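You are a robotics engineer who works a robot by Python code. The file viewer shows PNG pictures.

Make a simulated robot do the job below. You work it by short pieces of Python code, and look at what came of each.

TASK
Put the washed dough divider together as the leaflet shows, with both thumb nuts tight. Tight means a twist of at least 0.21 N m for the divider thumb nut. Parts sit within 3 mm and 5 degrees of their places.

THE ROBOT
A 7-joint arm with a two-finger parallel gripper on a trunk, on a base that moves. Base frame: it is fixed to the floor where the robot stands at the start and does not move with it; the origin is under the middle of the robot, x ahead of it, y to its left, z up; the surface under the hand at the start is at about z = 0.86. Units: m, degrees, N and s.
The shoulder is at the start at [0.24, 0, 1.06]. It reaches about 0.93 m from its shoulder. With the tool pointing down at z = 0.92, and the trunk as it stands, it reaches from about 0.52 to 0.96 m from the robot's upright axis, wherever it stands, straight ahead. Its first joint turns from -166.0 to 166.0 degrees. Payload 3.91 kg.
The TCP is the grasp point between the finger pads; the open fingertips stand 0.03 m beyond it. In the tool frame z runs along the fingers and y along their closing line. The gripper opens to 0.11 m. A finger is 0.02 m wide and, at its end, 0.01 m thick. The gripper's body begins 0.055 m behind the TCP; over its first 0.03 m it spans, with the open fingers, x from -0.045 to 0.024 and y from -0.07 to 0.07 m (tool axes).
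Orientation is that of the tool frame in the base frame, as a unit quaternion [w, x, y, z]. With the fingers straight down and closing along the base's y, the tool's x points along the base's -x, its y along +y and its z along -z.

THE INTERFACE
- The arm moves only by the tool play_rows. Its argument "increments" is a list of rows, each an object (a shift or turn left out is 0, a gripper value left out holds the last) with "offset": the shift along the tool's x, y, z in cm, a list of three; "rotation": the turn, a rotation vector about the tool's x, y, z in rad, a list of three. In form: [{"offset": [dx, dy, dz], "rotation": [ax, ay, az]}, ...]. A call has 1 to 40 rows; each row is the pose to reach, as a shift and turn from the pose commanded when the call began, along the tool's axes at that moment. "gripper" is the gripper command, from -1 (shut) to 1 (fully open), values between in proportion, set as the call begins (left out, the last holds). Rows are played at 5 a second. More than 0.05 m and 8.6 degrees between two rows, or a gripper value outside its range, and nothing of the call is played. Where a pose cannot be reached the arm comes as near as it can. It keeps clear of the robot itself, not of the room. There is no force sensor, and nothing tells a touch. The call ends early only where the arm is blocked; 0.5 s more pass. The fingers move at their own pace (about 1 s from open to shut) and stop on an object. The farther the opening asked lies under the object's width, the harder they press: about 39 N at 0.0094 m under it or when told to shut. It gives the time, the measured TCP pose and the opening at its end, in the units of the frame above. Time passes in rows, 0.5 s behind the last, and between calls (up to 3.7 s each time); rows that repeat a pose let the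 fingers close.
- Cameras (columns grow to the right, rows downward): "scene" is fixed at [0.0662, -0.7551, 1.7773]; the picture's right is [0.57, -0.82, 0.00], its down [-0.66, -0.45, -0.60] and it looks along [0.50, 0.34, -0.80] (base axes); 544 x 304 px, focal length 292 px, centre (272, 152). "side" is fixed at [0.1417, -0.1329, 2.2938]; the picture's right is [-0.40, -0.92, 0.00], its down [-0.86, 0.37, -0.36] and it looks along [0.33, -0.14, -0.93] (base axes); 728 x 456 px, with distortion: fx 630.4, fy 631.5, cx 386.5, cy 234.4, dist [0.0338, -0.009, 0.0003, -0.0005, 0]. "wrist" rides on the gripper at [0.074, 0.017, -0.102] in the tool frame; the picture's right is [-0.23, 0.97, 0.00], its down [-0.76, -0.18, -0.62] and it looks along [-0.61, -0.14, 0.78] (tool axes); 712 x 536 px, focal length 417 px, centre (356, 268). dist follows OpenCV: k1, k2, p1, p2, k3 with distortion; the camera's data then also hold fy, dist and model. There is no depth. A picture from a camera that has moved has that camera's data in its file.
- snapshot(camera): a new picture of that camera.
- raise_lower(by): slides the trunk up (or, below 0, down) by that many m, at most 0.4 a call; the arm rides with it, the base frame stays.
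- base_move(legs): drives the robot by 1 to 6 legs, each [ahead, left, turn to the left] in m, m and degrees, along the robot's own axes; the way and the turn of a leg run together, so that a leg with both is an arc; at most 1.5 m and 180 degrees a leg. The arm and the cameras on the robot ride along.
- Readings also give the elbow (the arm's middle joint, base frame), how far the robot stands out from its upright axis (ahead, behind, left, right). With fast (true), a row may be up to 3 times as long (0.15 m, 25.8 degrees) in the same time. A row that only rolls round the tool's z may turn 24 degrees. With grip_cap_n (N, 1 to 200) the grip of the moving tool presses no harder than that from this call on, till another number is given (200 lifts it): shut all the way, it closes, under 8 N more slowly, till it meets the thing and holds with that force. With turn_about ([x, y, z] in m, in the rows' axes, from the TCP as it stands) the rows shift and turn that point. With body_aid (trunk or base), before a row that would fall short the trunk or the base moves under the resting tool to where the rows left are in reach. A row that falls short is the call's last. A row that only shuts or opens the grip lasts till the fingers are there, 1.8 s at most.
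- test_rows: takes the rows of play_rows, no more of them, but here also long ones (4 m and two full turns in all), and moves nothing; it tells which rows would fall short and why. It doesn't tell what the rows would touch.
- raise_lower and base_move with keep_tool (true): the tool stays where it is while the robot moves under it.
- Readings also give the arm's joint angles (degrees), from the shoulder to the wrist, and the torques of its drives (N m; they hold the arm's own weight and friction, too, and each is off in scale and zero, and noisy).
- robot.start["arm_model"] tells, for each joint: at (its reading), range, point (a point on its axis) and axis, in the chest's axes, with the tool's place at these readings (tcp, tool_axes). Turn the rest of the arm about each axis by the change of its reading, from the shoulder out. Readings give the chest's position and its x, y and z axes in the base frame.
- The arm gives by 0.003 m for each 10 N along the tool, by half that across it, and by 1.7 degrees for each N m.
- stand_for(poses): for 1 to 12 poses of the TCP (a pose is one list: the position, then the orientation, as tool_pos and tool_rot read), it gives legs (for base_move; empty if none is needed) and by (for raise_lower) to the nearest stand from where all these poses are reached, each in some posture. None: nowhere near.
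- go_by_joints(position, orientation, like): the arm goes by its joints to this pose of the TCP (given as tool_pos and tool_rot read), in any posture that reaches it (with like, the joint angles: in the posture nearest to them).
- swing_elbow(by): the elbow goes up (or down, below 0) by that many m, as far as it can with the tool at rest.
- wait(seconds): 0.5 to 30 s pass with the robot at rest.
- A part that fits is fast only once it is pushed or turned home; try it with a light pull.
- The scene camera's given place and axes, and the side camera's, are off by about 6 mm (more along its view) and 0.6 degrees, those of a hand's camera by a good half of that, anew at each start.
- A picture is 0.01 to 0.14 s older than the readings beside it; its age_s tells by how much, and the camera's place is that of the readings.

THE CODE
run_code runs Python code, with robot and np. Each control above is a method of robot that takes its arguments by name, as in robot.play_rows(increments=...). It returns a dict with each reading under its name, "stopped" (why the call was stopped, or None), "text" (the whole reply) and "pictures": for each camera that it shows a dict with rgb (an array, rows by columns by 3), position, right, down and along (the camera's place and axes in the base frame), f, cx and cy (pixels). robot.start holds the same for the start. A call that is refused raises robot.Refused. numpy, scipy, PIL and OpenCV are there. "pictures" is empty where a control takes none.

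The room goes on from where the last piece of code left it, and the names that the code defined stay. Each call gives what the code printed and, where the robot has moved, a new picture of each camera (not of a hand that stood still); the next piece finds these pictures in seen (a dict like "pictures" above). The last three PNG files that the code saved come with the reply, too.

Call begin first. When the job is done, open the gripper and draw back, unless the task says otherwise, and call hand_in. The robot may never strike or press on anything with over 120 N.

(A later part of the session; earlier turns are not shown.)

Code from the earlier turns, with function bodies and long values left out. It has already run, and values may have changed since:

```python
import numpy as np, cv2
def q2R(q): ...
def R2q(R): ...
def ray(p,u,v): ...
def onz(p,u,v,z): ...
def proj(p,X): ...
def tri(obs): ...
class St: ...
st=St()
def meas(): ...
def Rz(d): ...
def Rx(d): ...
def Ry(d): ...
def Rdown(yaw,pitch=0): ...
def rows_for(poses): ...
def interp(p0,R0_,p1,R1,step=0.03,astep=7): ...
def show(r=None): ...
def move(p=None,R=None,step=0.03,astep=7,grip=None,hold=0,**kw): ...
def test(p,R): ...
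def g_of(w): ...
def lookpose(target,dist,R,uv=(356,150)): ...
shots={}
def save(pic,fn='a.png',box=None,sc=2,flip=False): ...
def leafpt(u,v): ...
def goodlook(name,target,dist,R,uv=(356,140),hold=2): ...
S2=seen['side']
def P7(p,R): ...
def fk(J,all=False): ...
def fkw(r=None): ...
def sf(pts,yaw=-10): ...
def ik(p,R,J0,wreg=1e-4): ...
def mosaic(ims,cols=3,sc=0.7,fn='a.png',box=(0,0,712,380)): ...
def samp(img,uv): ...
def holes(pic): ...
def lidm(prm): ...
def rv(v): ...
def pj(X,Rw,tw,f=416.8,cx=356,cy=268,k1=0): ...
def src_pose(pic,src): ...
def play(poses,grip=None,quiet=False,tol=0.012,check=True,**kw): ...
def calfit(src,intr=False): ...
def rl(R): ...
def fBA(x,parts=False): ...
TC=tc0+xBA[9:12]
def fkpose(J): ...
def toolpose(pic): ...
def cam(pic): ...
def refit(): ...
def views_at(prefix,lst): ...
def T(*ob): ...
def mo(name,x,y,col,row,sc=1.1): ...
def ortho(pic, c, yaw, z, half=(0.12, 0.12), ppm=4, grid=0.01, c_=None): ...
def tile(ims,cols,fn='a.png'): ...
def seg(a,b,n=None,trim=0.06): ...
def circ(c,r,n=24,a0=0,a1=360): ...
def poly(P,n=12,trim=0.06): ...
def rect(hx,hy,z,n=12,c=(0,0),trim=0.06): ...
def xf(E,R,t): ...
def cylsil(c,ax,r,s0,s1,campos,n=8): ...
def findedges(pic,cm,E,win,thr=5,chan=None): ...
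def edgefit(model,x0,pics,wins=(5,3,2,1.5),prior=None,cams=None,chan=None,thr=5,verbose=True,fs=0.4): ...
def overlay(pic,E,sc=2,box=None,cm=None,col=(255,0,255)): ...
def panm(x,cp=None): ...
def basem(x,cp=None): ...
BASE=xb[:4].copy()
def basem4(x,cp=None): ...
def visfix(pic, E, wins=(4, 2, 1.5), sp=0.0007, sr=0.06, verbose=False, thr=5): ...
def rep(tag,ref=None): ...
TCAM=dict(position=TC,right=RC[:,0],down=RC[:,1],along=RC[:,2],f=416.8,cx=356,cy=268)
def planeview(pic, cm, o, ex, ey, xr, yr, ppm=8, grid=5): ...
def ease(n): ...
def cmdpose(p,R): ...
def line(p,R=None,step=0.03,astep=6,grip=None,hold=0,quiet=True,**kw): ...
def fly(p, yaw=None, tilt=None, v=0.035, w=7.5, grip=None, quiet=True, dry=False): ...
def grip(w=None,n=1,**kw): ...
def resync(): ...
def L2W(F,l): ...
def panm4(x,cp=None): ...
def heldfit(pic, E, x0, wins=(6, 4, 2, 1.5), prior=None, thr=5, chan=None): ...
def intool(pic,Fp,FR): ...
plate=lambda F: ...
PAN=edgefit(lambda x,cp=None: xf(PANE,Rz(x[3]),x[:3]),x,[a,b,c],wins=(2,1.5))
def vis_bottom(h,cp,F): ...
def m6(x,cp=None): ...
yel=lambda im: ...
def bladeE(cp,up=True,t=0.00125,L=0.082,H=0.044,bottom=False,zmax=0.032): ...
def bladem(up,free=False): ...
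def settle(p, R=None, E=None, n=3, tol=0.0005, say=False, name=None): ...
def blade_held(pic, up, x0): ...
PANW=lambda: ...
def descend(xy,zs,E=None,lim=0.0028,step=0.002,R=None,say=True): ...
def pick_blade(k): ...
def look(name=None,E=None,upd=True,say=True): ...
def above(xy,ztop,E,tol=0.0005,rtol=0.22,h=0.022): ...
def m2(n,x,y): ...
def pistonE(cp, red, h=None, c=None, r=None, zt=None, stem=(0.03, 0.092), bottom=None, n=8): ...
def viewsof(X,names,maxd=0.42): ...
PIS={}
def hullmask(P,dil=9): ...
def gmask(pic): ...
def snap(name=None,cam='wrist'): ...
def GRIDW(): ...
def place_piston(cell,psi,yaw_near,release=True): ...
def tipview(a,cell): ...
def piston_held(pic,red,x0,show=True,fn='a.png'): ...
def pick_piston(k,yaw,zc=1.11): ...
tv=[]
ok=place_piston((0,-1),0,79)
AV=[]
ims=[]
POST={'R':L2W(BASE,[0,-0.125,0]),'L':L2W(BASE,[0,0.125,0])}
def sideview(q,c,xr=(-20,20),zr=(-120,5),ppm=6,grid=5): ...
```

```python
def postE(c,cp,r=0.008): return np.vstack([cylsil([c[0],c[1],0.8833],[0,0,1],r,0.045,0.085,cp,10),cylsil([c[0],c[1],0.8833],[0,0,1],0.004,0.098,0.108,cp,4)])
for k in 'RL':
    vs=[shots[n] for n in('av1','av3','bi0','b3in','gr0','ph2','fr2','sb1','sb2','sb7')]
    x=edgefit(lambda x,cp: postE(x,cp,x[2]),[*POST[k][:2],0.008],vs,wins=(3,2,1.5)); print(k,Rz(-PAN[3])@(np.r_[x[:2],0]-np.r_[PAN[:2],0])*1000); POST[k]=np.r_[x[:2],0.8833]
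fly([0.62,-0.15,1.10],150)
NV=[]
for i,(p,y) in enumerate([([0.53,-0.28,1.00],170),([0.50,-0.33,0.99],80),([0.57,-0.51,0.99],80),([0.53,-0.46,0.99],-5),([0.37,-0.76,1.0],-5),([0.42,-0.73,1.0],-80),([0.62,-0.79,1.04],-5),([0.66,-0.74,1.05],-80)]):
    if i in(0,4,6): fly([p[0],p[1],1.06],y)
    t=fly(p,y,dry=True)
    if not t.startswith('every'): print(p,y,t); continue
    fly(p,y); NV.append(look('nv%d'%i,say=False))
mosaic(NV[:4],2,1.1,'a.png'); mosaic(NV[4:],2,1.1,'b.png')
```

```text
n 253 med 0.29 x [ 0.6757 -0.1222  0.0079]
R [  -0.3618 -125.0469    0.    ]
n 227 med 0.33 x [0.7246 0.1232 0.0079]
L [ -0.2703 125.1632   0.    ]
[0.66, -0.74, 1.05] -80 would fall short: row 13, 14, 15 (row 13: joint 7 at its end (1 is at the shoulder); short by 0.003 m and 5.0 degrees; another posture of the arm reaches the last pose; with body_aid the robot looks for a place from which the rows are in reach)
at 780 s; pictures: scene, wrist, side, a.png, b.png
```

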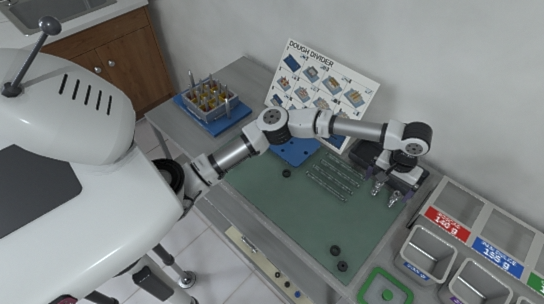

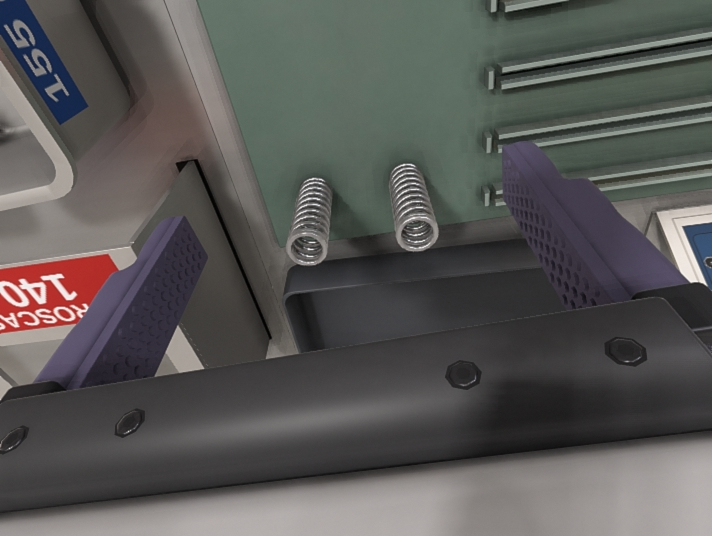

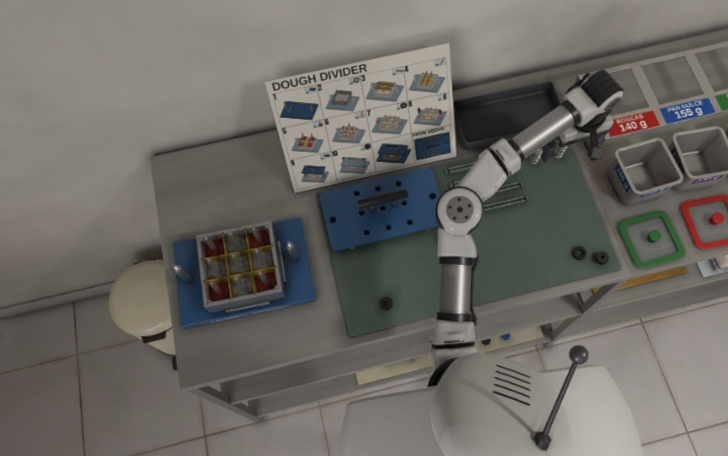

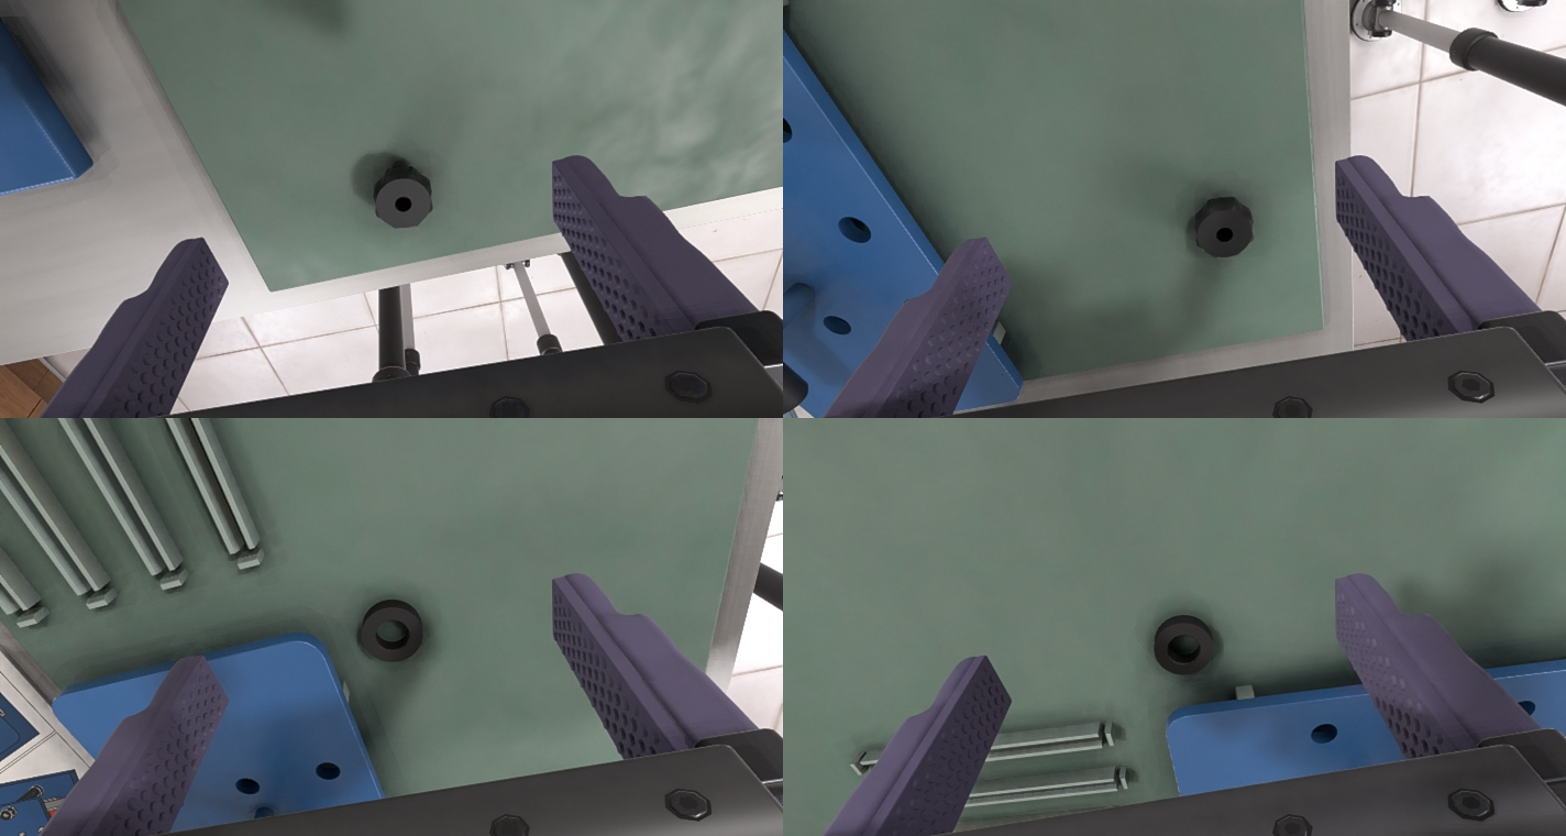

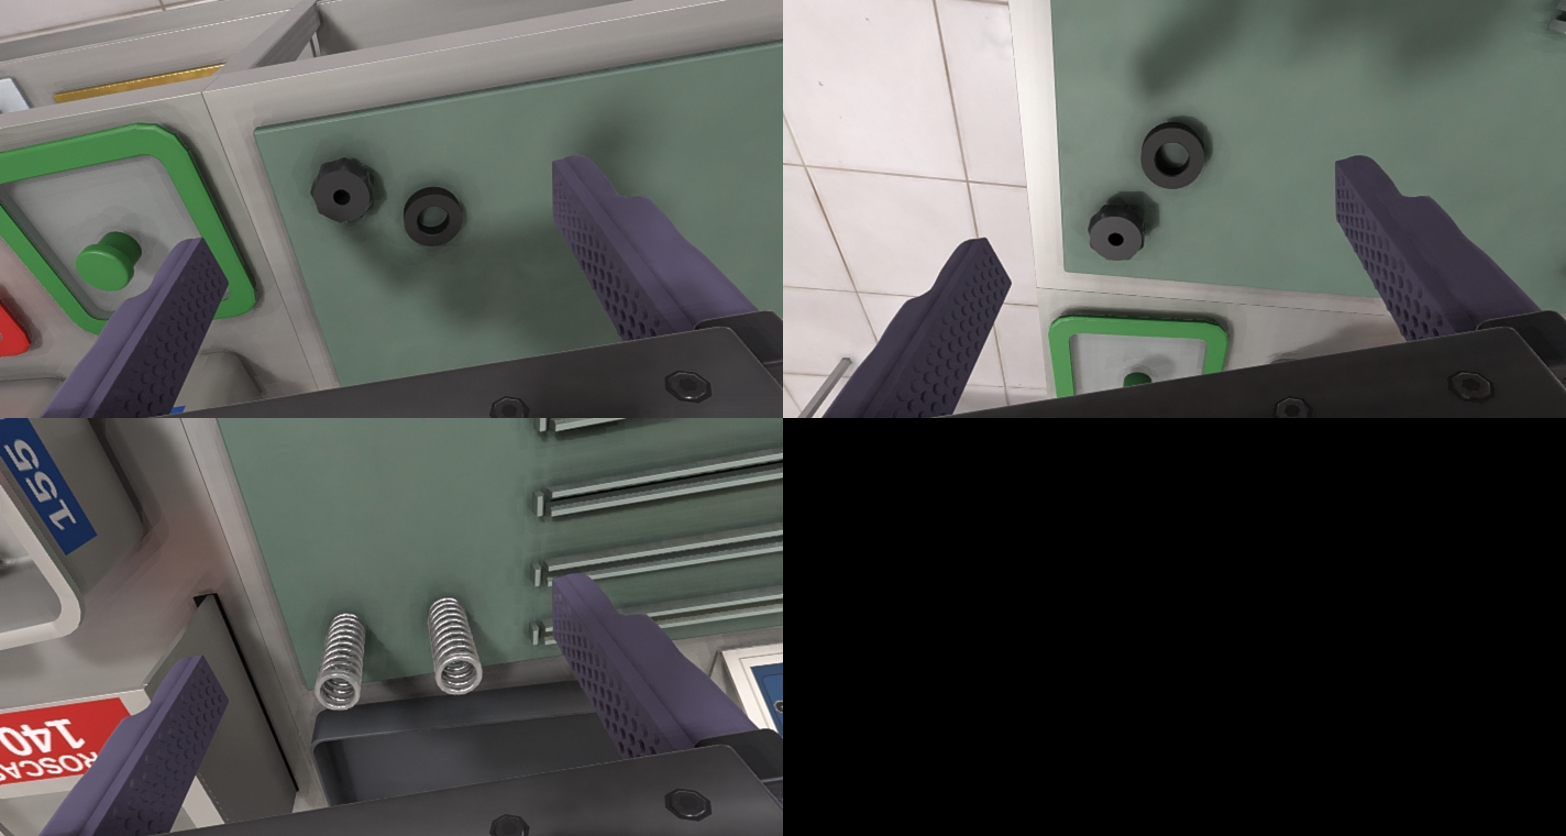

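```python
def ringE(x,cp):
    c=np.array([x[0],x[1],x[2]]); az=np.degrees(np.arctan2(cp[1]-x[1],cp[0]-x[0]))
    return np.vstack([circ(c,x[3],20,az+100,az+260),circ(c,x[4],24),circ(c-[0,0,x[5]],x[3],16,az-70,az+70)])
RING={}
for k,g,names in(('a',T(mo('nv2',392,635,0,1),mo('nv3',1184,650,1,1),mo('pv1',1056,84,1,0),m2('pv5',1366,926)),('nv2','nv3','pv1','pv5','sv7')),('b',T(mo('nv4',432,220,0,0),mo('nv5',1172,159,1,0),mo('sv4',442,130,0,0)),('nv4','nv5','sv4','sv3','sv1'))):
    print(g); RING[k]=edgefit(ringE,[*g[0][:2],0.878,0.016,0.009,0.01],[shots[n] for n in names],wins=(4,2,1.5),thr=2)
NUT={}
NUT['a']=T(mo('nv0',403,204,0,0),mo('nv1',1224,234,1,0),m2('pv0',486,91),m2('pv5',1016,883),m2('pv4',407,1063)); NUT['b']=T(mo('nv4',341,197,0,0),mo('nv5',1116,239,1,0),mo('sv4',472,58,0,0),mo('sv1',862,98,1,0)); print(NUT)
SPR={}
SPR['a']=T(mo('nv6',459,673,0,1),mo('sv2',472,701,0,1),mo('sv5',1035,185,1,0),mo('sv0',237,333,0,0),mo('sv8',657,864,0,2)); SPR['b']=T(mo('nv6',337,691,0,1),mo('sv2',383,718,0,1),mo('sv5',981,76,1,0),mo('sv4',46,190,0,0)); print(SPR)
g=lambda im: (255*(im/255.)**0.55).astype(np.uint8)
tile([g(ortho(shots['nv0'],NUT['a'][0],0,NUT['a'][0][2],(0.025,0.025),10,0.005)),g(ortho(shots['nv1'],NUT['a'][0],0,NUT['a'][0][2],(0.025,0.025),10,0.005)),g(ortho(shots['nv4'],NUT['b'][0],0,NUT['b'][0][2],(0.025,0.025),10,0.005)),g(ortho(shots['nv5'],NUT['b'][0],0,NUT['b'][0][2],(0.025,0.025),10,0.005)),ortho(shots['nv6'],SPR['a'][0],0,SPR['a'][0][2],(0.025,0.025),10,0.005),ortho(shots['sv5'],SPR['b'][0],0,SPR['b'][0][2],(0.025,0.025),10,0.005)],3,'a.png')
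tile([g(sideview(shots['nv0'],NUT['a'][0],(-25,25),(-20,45),8)),g(sideview(shots['nv5'],NUT['b'][0],(-25,25),(-20,45),8)),sideview(shots['nv6'],SPR['a'][0],(-25,25),(-25,110),6),sideview(shots['sv4'],SPR['b'][0],(-25,25),(-25,110),6)],4,'b.png')
```

```text
(array([ 0.5815, -0.4682,  0.8788]), [[0.0, 1.7], [0.8, -0.3], [0.1, -2.4], [0.5, -0.5]])
n 290 med 0.31 x [ 0.5812 -0.4686  0.878   0.0161  0.0087  0.0079]
(array([ 0.4244, -0.7467,  0.8794]), [[1.2, 1.0], [0.3, -0.4], [0.7, -1.4]])
n 295 med 0.2 x [ 0.4241 -0.7469  0.8796  0.0159  0.0087  0.0083]
{'a': (array([ 0.492 , -0.2761,  0.8876]), [[0.3, -1.1], [0.6, 0.0], [0.6, 0.5], [0.3, -0.9], [-0.1, 0.6]]), 'b': (array([ 0.3915, -0.7863,  0.8889]), [[0.5, 0.4], [-0.0, 0.1], [-0.4, -0.2], [-0.4, -0.7]])}
{'a': (array([ 0.6888, -0.7683,  0.9391]), [[-0.4, -0.3], [0.5, -1.0], [-0.3, 0.6], [-1.9, 0.8], [-1.8, -0.9]]), 'b': (array([ 0.6797, -0.8326,  0.9382]), [[1.0, -0.7], [-0.4, 0.4], [-0.5, -1.3], [0.2, 0.7]])}
at 780 s; pictures: a.png, b.png
```

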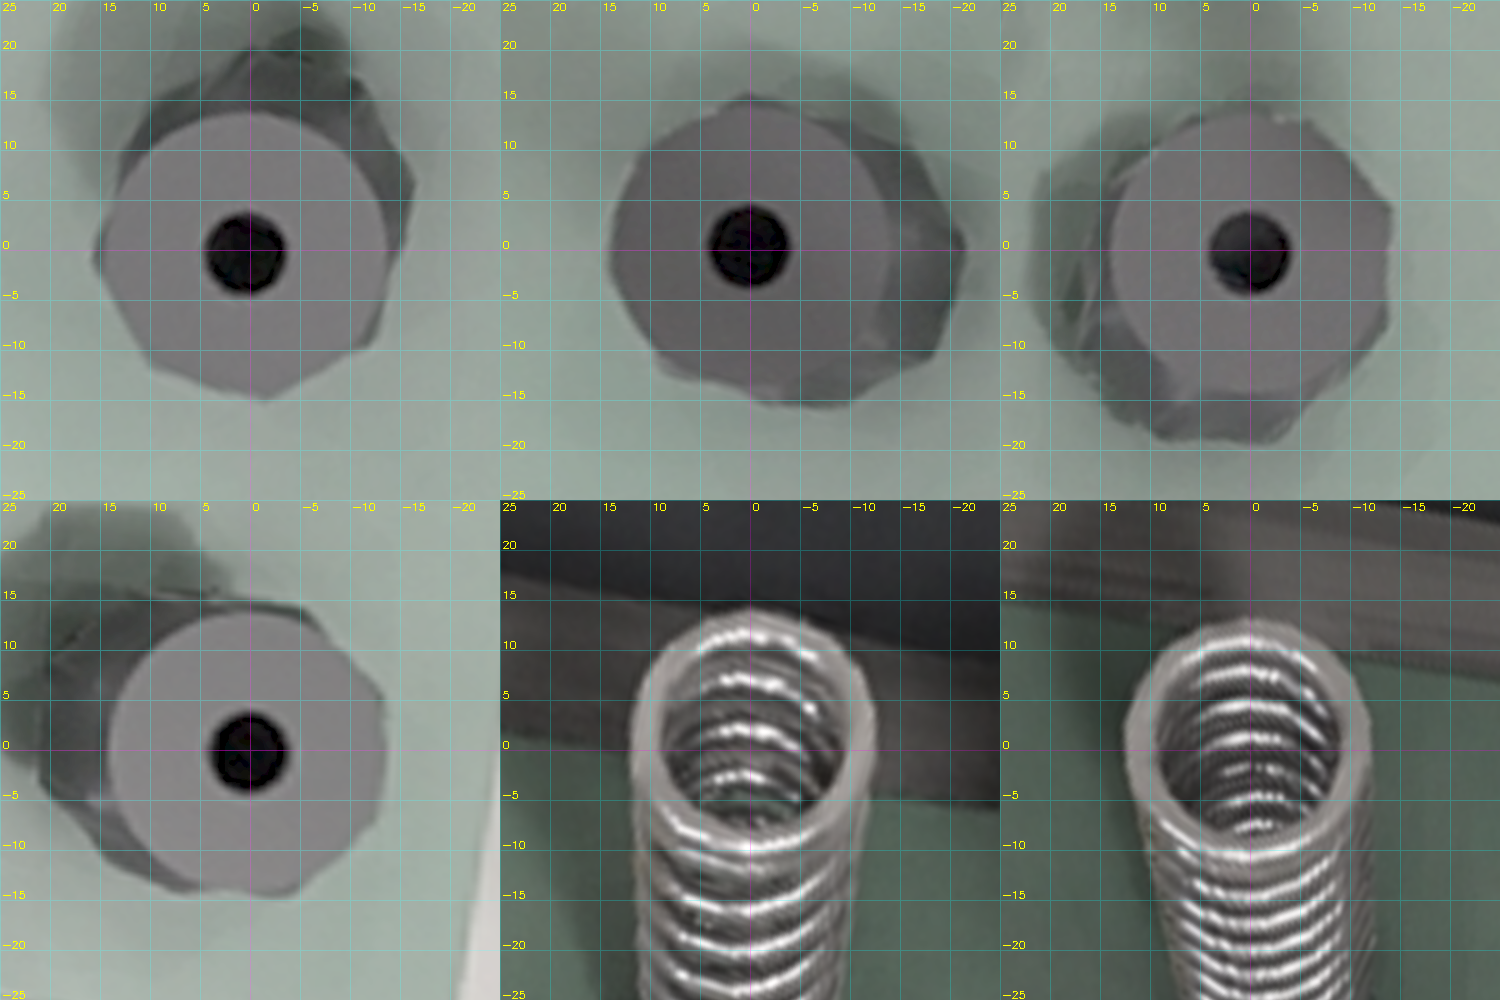

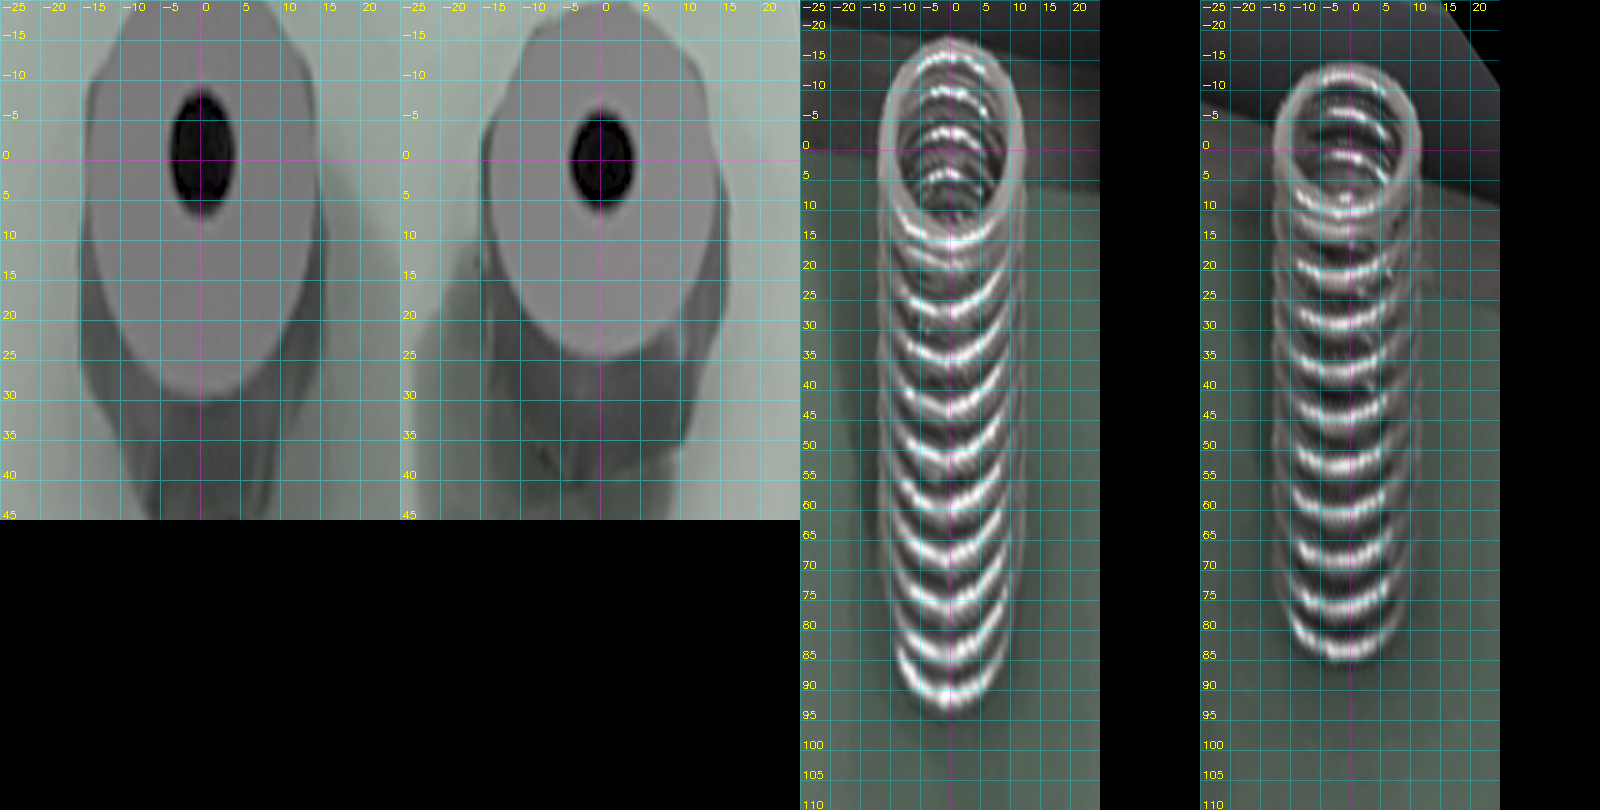

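```python
def ring_held(pic,c0):
    pic=dict(pic,hm=None)
    def m(x,cp=None):
        az=np.degrees(np.arctan2(TC[1]-x[1],TC[0]-x[0])); c=np.array(x[:3])
        return np.vstack([circ(c,0.016,16,az+120,az+240),circ(c,0.0087,24),circ(c+[0,0,0.0085],0.016,20,az-60,az+60)])
    x=edgefit(m,c0,[pic],(4,2,1.5),prior=lambda x:[(x[2]-c0[2])*3000,x[1]*1000],cams=[TCAM],thr=2,verbose=False)
    print('ring top centre in hand',np.round(x*1000,2),'expected',np.round(np.array(c0)*1000,2))
    tile([overlay(dict(pic,rgb=g(pic['rgb'])),m(x),4,box=(240,110,450,290),cm=TCAM)],1); return x
def pick_round(c,ztcp,yaw,wopen,cap,zhigh,ztop,zapp=None):
    zapp=zapp or ztcp+0.09
    t=fly([c[0],c[1],zapp],yaw,dry=True)
    if not t.startswith('every'): raise RuntimeError(t)
    fly([c[0],c[1],zapp],yaw,grip=g_of(wopen)); look(say=False)
    line([c[0],c[1],ztcp+0.05],step=0.012); look('pp',say=False)
    line([c[0],c[1],ztcp+0.02],step=0.008); look(say=False)
    line([c[0],c[1],ztcp+0.006],step=0.006); look(say=False)
    gp=[c[0],c[1],ztcp]; line(gp,step=0.003); a=settle(gp,name='pg',tol=0.0007)
    p,R=a['pose']; c0=R.T@(np.array([c[0],c[1],ztop])-p); c0[1]=0
    grip(None,n=2,grip_cap_n=cap); st.r=robot.wait(seconds=2.0); look('pc',upd=False)
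    line([c[0],c[1],ztcp+0.012],step=0.004); fly([c[0],c[1],zhigh],v=0.03); look('ph',say=False); print('width',st.r['width'])
    return c0
fly([0.57,-0.6,1.06],-9)
c0=pick_round(RING['a'],0.9005,-9,0.046,20,1.03,0.8785)
rin=ring_held(shots['ph'],c0)
```

```text
settled [ 0.34  0.26 -0.55] rot [0.28 0.18 0.1 ] tries 3
look pc pos [ 0.5815 -0.4683  0.8999] off(mm) [ 0.31  0.27 -0.57] rot [0.29 0.23 0.1 ] bias [ 0.5 -0.3  0.1] w 0.0298 J7 103.3 tq [0.21, 12.98, -7.73, -1.05, -0.04, 0.06, 0.12]
width 0.0298
ring top centre in hand [ 0.12 -0.02 21.51] expected [ 0.21  0.   21.45]
at 796 s; pictures: scene, wrist, side, a.png
```

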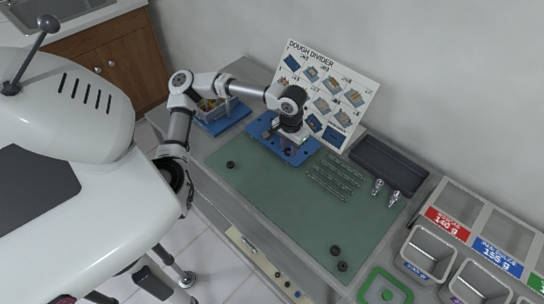

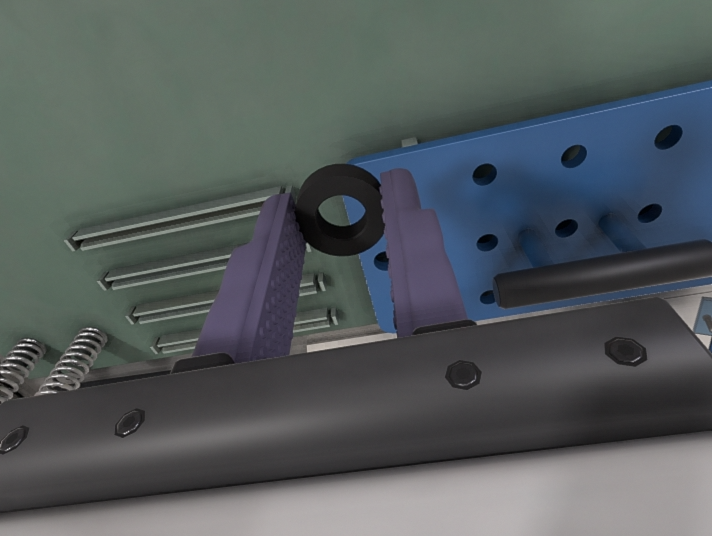

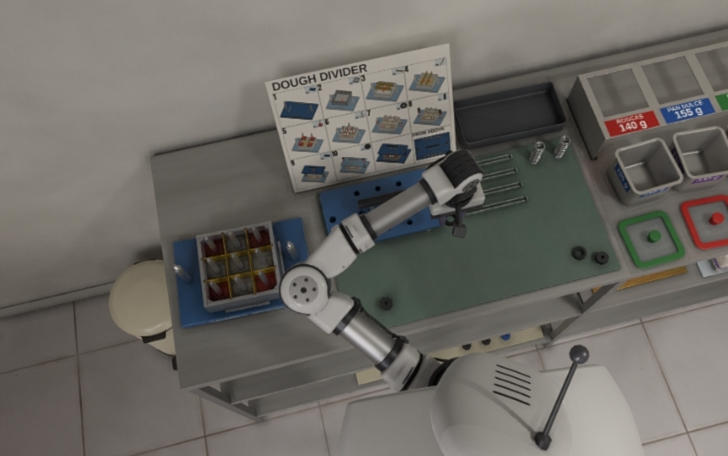

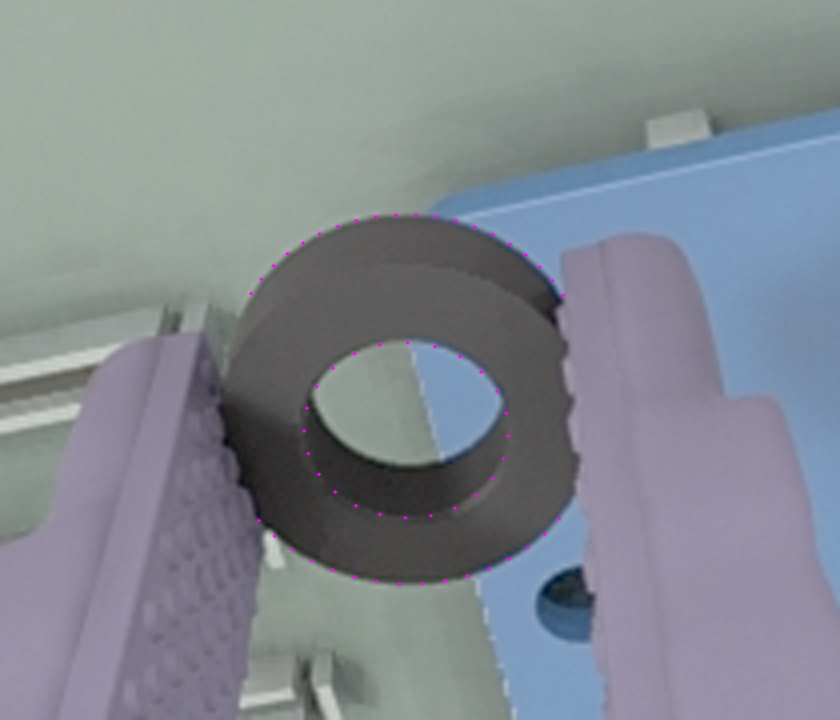

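```python
def ASMW(cp): return np.vstack([PANW(),postE(POST['R'],cp),postE(POST['L'],cp)])
def put_ring(side,yaw,rin):
    P=POST[side]; R=Rdown(yaw); xy=(P-R@[rin[0],rin[1],0])[:2]
    st.heldmask=hullmask(np.vstack([circ(rin,0.017)[:,:3],circ(rin+[0,0,0.01],0.017)[:,:3]]))
    fly([*xy,1.08],yaw); look(E=ASMW,say=False); st.samples=[]
    a=above(xy,1.033,ASMW,tol=0.0006,rtol=0.35,h=0.02); st.freeze=True
    ok,a=descend(xy,[1.02,1.011,1.006,1.0],ASMW,step=0.003)
    if ok: ok,a=descend(xy,[0.985,0.965,0.953,0.947],None,step=0.004)
    if ok:
        shots['rg']=a; grip(0.046,n=3); st.heldmask=None; look('rr',upd=False,say=False)
        fly([*xy,1.06],v=0.02); look('ro',E=ASMW,say=False)
    st.freeze=False; return ok
fly([0.60,-0.33,1.08],40)
print(put_ring('R',78.7,rin))
tile([cv2.resize(shots[n]['rgb'][40:380,200:520],None,fx=1.7,fy=1.7) for n in('rg','rr','ro')],3)
```

```text
settled [-0.25  0.72 -0.56] rot [-0.07 -0.06  0.12] tries 3
bias [-0.2382  0.5554 -0.3779] [0.4434 0.2725 0.4006]
 z 1.0200 off [ 0.1  0.5 -0.5] rot [-0.11  0.04  0.12] w 0.0298 tq [-0.15, 15.02, -8.04, -1.67, 0.04, -0.06, 0.11]
 z 1.0110 off [ 0.2  0.7 -0. ] rot [-0.09 -0.    0.12] w 0.0298 tq [-0.03, 15.22, -8.23, -2.06, -0.03, 0.03, 0.08]
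 z 1.0060 off [ 0.1  0.6 -0.1] rot [-0.05  0.01  0.09] w 0.0298 tq [0.1, 14.92, -8.12, -1.55, 0.02, -0.06, 0.11]
 z 1.0000 off [-0.3  1.   1. ] rot [-0.11  0.02  0.1 ] w 0.0298 tq [-0.49, 14.73, -7.98, -1.73, 0.07, 0.31, 0.15]
 z 0.9850 off [-0.8  1.   0.6] rot [-0.18 -0.29  0.1 ] w 0.0292 tq [-0.73, 15.45, -7.49, -1.92, 0.13, 0.64, 0.12]
 z 0.9650 off [-0.5  0.2  0.3] rot [-0.13 -0.16  0.16] w 0.0292 tq [0.19, 14.93, -8.11, -1.59, 0.09, -0.06, 0.08]
 z 0.9530 off [-0.6  0.1  1. ] rot [ 0.01 -0.3   0.13] w 0.0292 tq [0.27, 14.05, -7.68, -1.1, -0.51, 0.22, 0.15]
 z 0.9470 off [-0.7  0.1  0.1] rot [-0.05 -0.14  0.12] w 0.0292 tq [0.2, 14.74, -7.93, -1.09, 0.07, -0.06, 0.09]
True
at 816 s; pictures: scene, wrist, side, a.png
```

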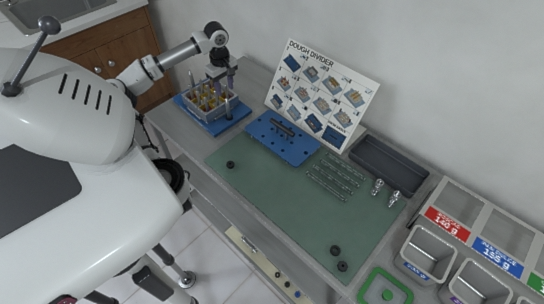

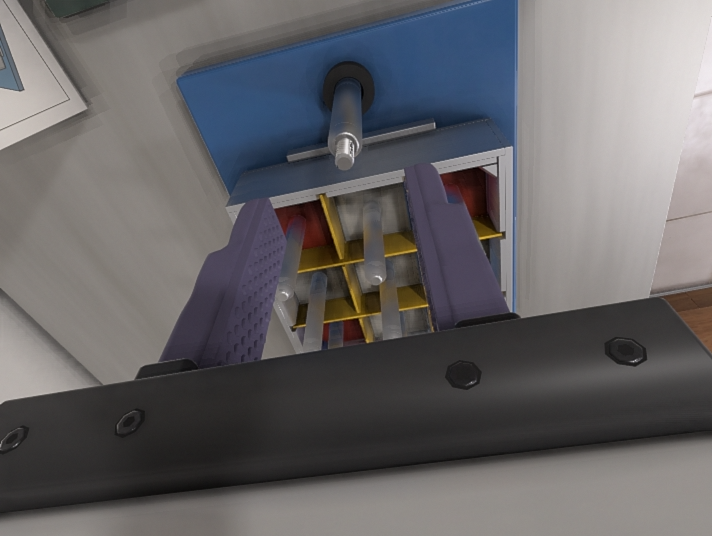

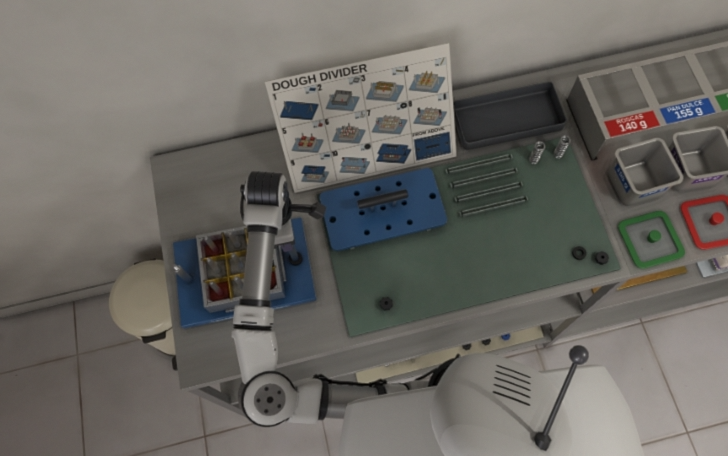

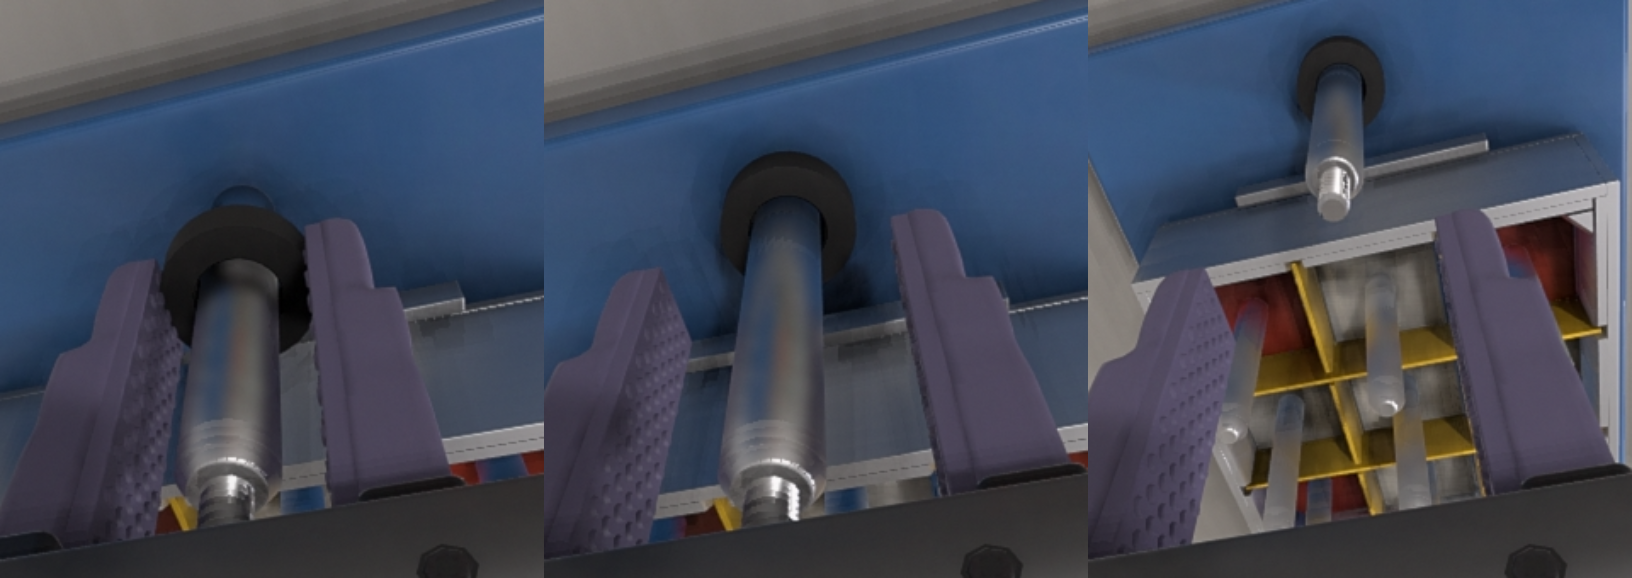

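```python
fly([0.62,-0.25,1.08],70); fly([0.48,-0.65,1.05],50)
c0=pick_round(RING['b'],0.901,50,0.046,20,1.03,0.879)
rin=ring_held(shots['ph'],c0)
assert np.linalg.norm(rin-c0)<0.0015
fly([0.60,-0.33,1.08],130); fly([0.68,0.0,1.09],220)
print(put_ring('L',258.7,rin))
tile([cv2.resize(shots[n]['rgb'][40:380,200:520],None,fx=1.7,fy=1.7) for n in('rg','rr','ro')],3,'b.png')
```

```text
settled [ 0.5  -0.16 -0.35] rot [-0.08  0.14  0.15] tries 3
look pc pos [ 0.4245 -0.7472  0.9007] off(mm) [ 0.43 -0.36 -0.32] rot [-0.04  0.14  0.15] bias [ 1.3 -0.3  1.2] w 0.0302 J7 13.6 tq [0.1, 14.91, -8.14, -1.66, 0.03, 0.02, 0.09]
width 0.0302
ring top centre in hand [ 0.4   0.   21.72] expected [ 0.15  0.   21.65]
settled [-0.49  0.32 -0.08] rot [-0.07 -0.07  0.03] tries 2
bias [-0.4772  1.1984 -0.8915] [0.4318 0.4033 0.0984]
 z 1.0200 off [ 0.9 -0.6 -0. ] rot [-0.07 -0.07  0.06] w 0.0302 tq [-0.14, 21.29, -5.82, -1.54, 0.02, -0.01, 0.09]
 z 1.0110 off [ 0.1  0.5 -1.3] rot [-0.14 -0.    0.05] w 0.0302 tq [0.05, 21.53, -6.12, -1.75, 0.08, -0.1, 0.1]
 z 1.0060 off [ 0.4 -0.3  0.2] rot [-0.12 -0.06  0.09] w 0.0302 tq [0.18, 21.03, -6.02, -1.5, 0.06, -0.03, 0.13]
 z 1.0000 off [-0.2 -0.2  0.8] rot [-0.04 -0.19  0.06] w 0.0302 tq [0.42, 20.13, -5.9, -1.09, -0.14, 0.38, 0.13]
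 z 0.9850 off [-0.3 -1.3  0.5] rot [ 0.07 -0.21  0.1 ] w 0.0302 tq [1.45, 19.26, -5.86, -1.33, -0.41, 0.42, 0.13]
 z 0.9650 off [ 0.4 -1.2 -0.6] rot [-0.13 -0.12  0.07] w 0.0297 tq [0.03, 20.8, -6.35, -1.39, 0.01, -0.12, 0.05]
 z 0.9530 off [-0.2 -1.5 -0.9] rot [0.26 0.09 0.12] w 0.029 tq [0.07, 20.98, -6.74, -1.9, -0.03, 0.04, 0.06]
 z 0.9470 off [-0.1 -0.3  1.3] rot [0.2  0.16 0.11] w 0.029 tq [0.05, 21.18, -6.29, -1.93, 0.2, -0.17, 0.12]
True
at 861 s; pictures: scene, wrist, side, a.png, b.png
```

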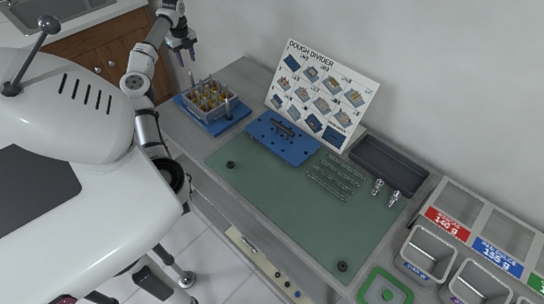

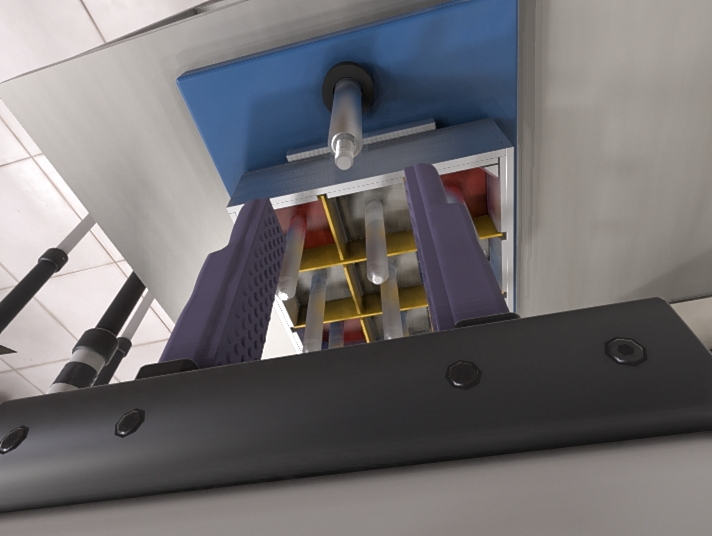

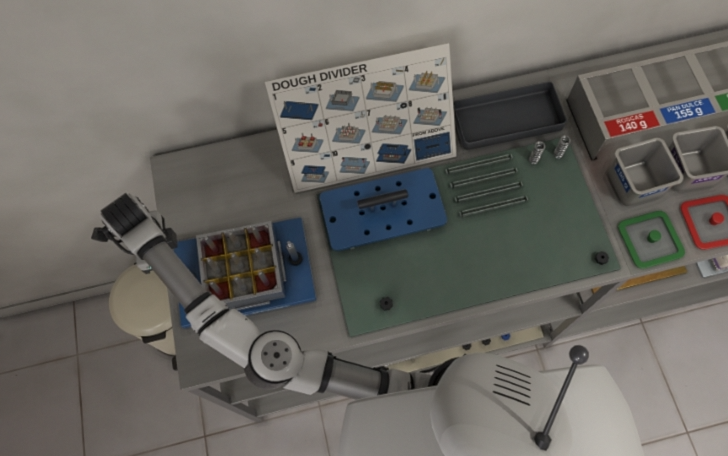

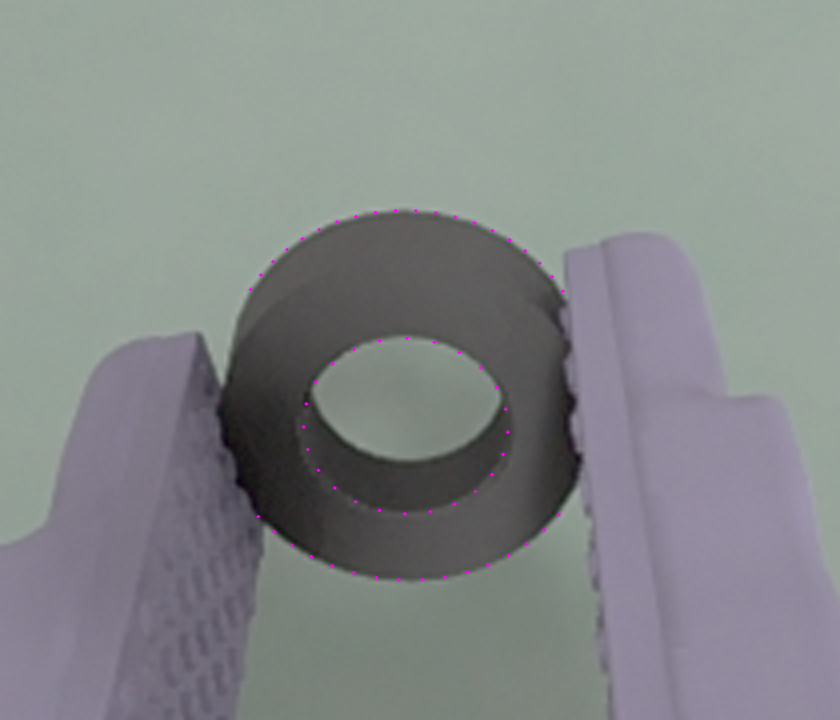

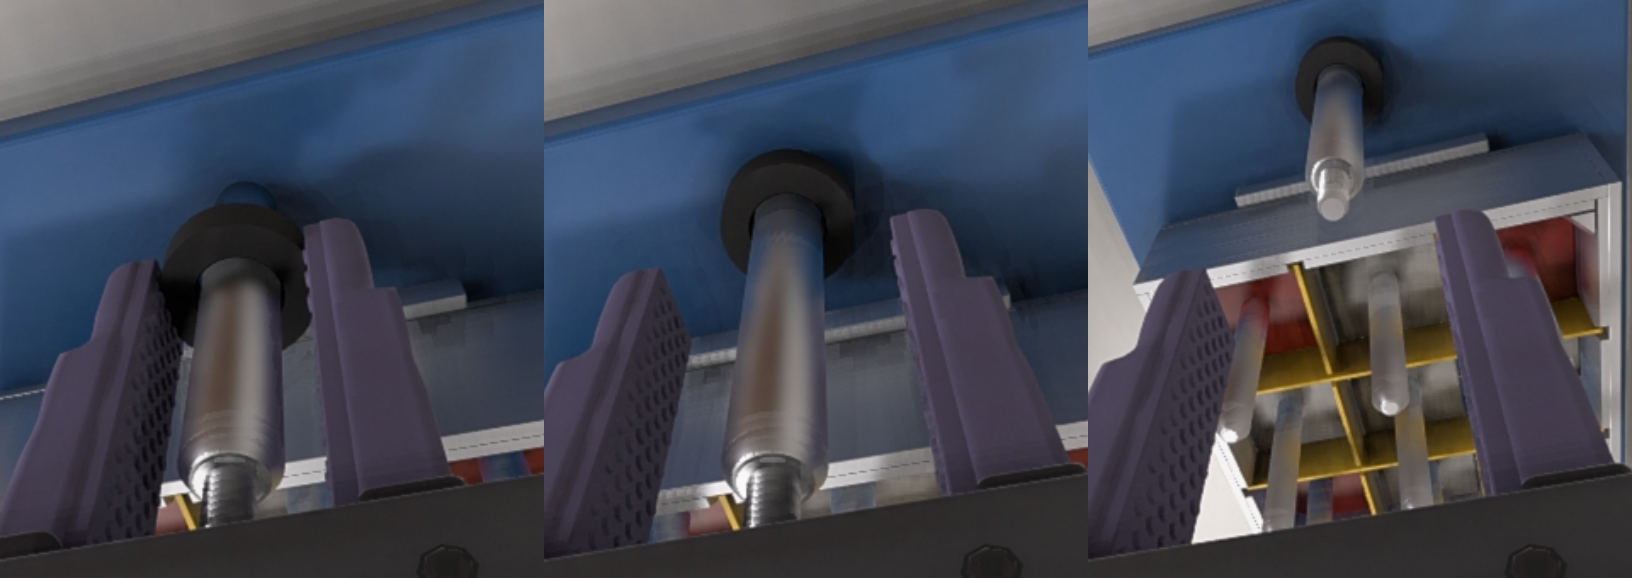

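```python
print('box foot',T(mo('nv6',213,594,0,1),mo('sv2',276,648,0,1),mo('sv0',80,274,0,0)))
print('box top front',T(mo('nv6',145,689,0,1),mo('sv2',247,734,0,1)))
for uv in((605,140),(578,76)): print([onz(S2,*uv,z) for z in(0.95,1.0)])
def sprE(x,cp): 
    az=np.degrees(np.arctan2(cp[1]-x[1],cp[0]-x[0]))
    return np.vstack([circ([x[0],x[1],x[2]],x[3],20,az+100,az+260),cylsil([x[0],x[1],0.868],[0,0,1],x[3],0.01,0.065,cp,16)])
SP={}
for k,names in(('a',('nv6','sv2','sv5','sv0','sv4')),('b',('nv6','sv2','sv5','sv4'))):
    SP[k]=edgefit(sprE,[*SPR[k][0][:2],0.9395,0.0122],[shots[n] for n in names],wins=(3,2,1.5))
fly([0.62,-0.3,1.09],200)
for y in(171,216,261,-9):
    print(y,robot.test_rows(increments=rows_for(interp(st.p,st.R,np.array([*SP['b'][:2],0.94]),Rdown(y),0.05,8)[:40]))['text'])
```

```text
box foot (array([ 0.6342, -0.9096,  0.8587]), [[-0.9, 1.7], [1.2, 0.2], [-0.8, -1.5]])
box top front (array([ 0.6331, -0.9068,  0.9685]), [[-1.5, 2.4], [0.8, -1.8]])
[array([ 0.6348, -0.9216,  0.95  ]), array([ 0.6164, -0.8923,  1.    ])]
[array([ 0.8209, -0.9527,  0.95  ]), array([ 0.7956, -0.9222,  1.    ])]
n 258 med 0.28 x [ 0.6896 -0.7686  0.9409  0.0122]
n 184 med 0.29 x [ 0.6788 -0.8325  0.9412  0.0122]
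171 every row is in reach
216 every row is in reach
261 every row is in reach
-9 would fall short: row 11, 12, 13, 14, 15, 16, 17, 18, 19 (row 11: joint 2, 7 at its end (1 is at the shoulder); short by 0.025 m and 7.0 degrees; another posture of the arm reaches the last pose; with body_aid the robot looks for a place from which the rows are in reach)
at 865 s; pictures: scene, wrist, side
```

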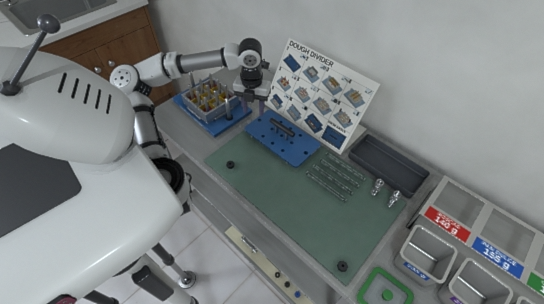

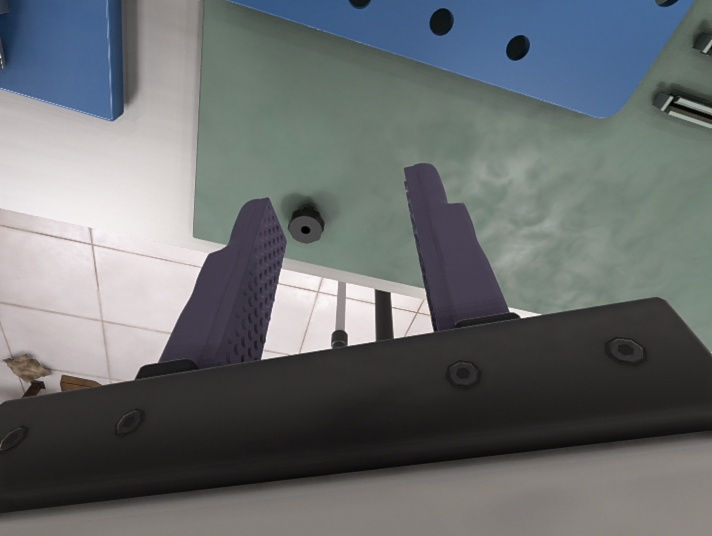

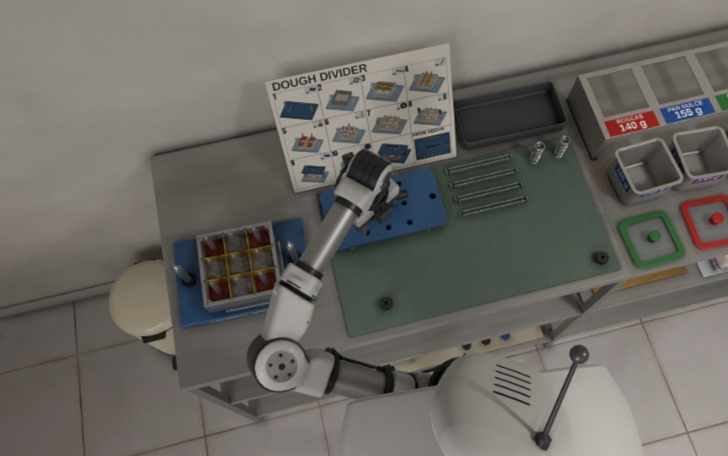

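```python
def spring_held(c0):
    a,b=shots['pg'],shots['ph']
    E=np.vstack([circ(c0,0.0122),circ(c0,0.0092),circ(c0+[0,0,0.072],0.0122,12,-60,80)])
    tile([overlay(q,E,3,box=(270,70,430,340),cm=TCAM) for q in(a,b)],2)
fly([0.62,-0.6,1.08],100)
c0=pick_round(SP['a'],0.944,81,0.042,15,1.09,0.9405); print(c0)
spring_held(c0)
```

```text
settled [ 0.09  0.94 -0.17] rot [-0.1   0.09  0.07] tries 3
look pc pos [ 0.6893 -0.7678  0.9439] off(mm) [-0.28  0.81 -0.08] rot [-0.1   0.1   0.03] bias [0.4 0.3 0.7] w 0.0245 J7 26.2 tq [0.18, 20.89, -6.86, -0.79, 0.03, 0.0, 0.11]
width 0.0245
[0.0009 0.     0.0033]
at 883 s; pictures: scene, wrist, side, a.png
```

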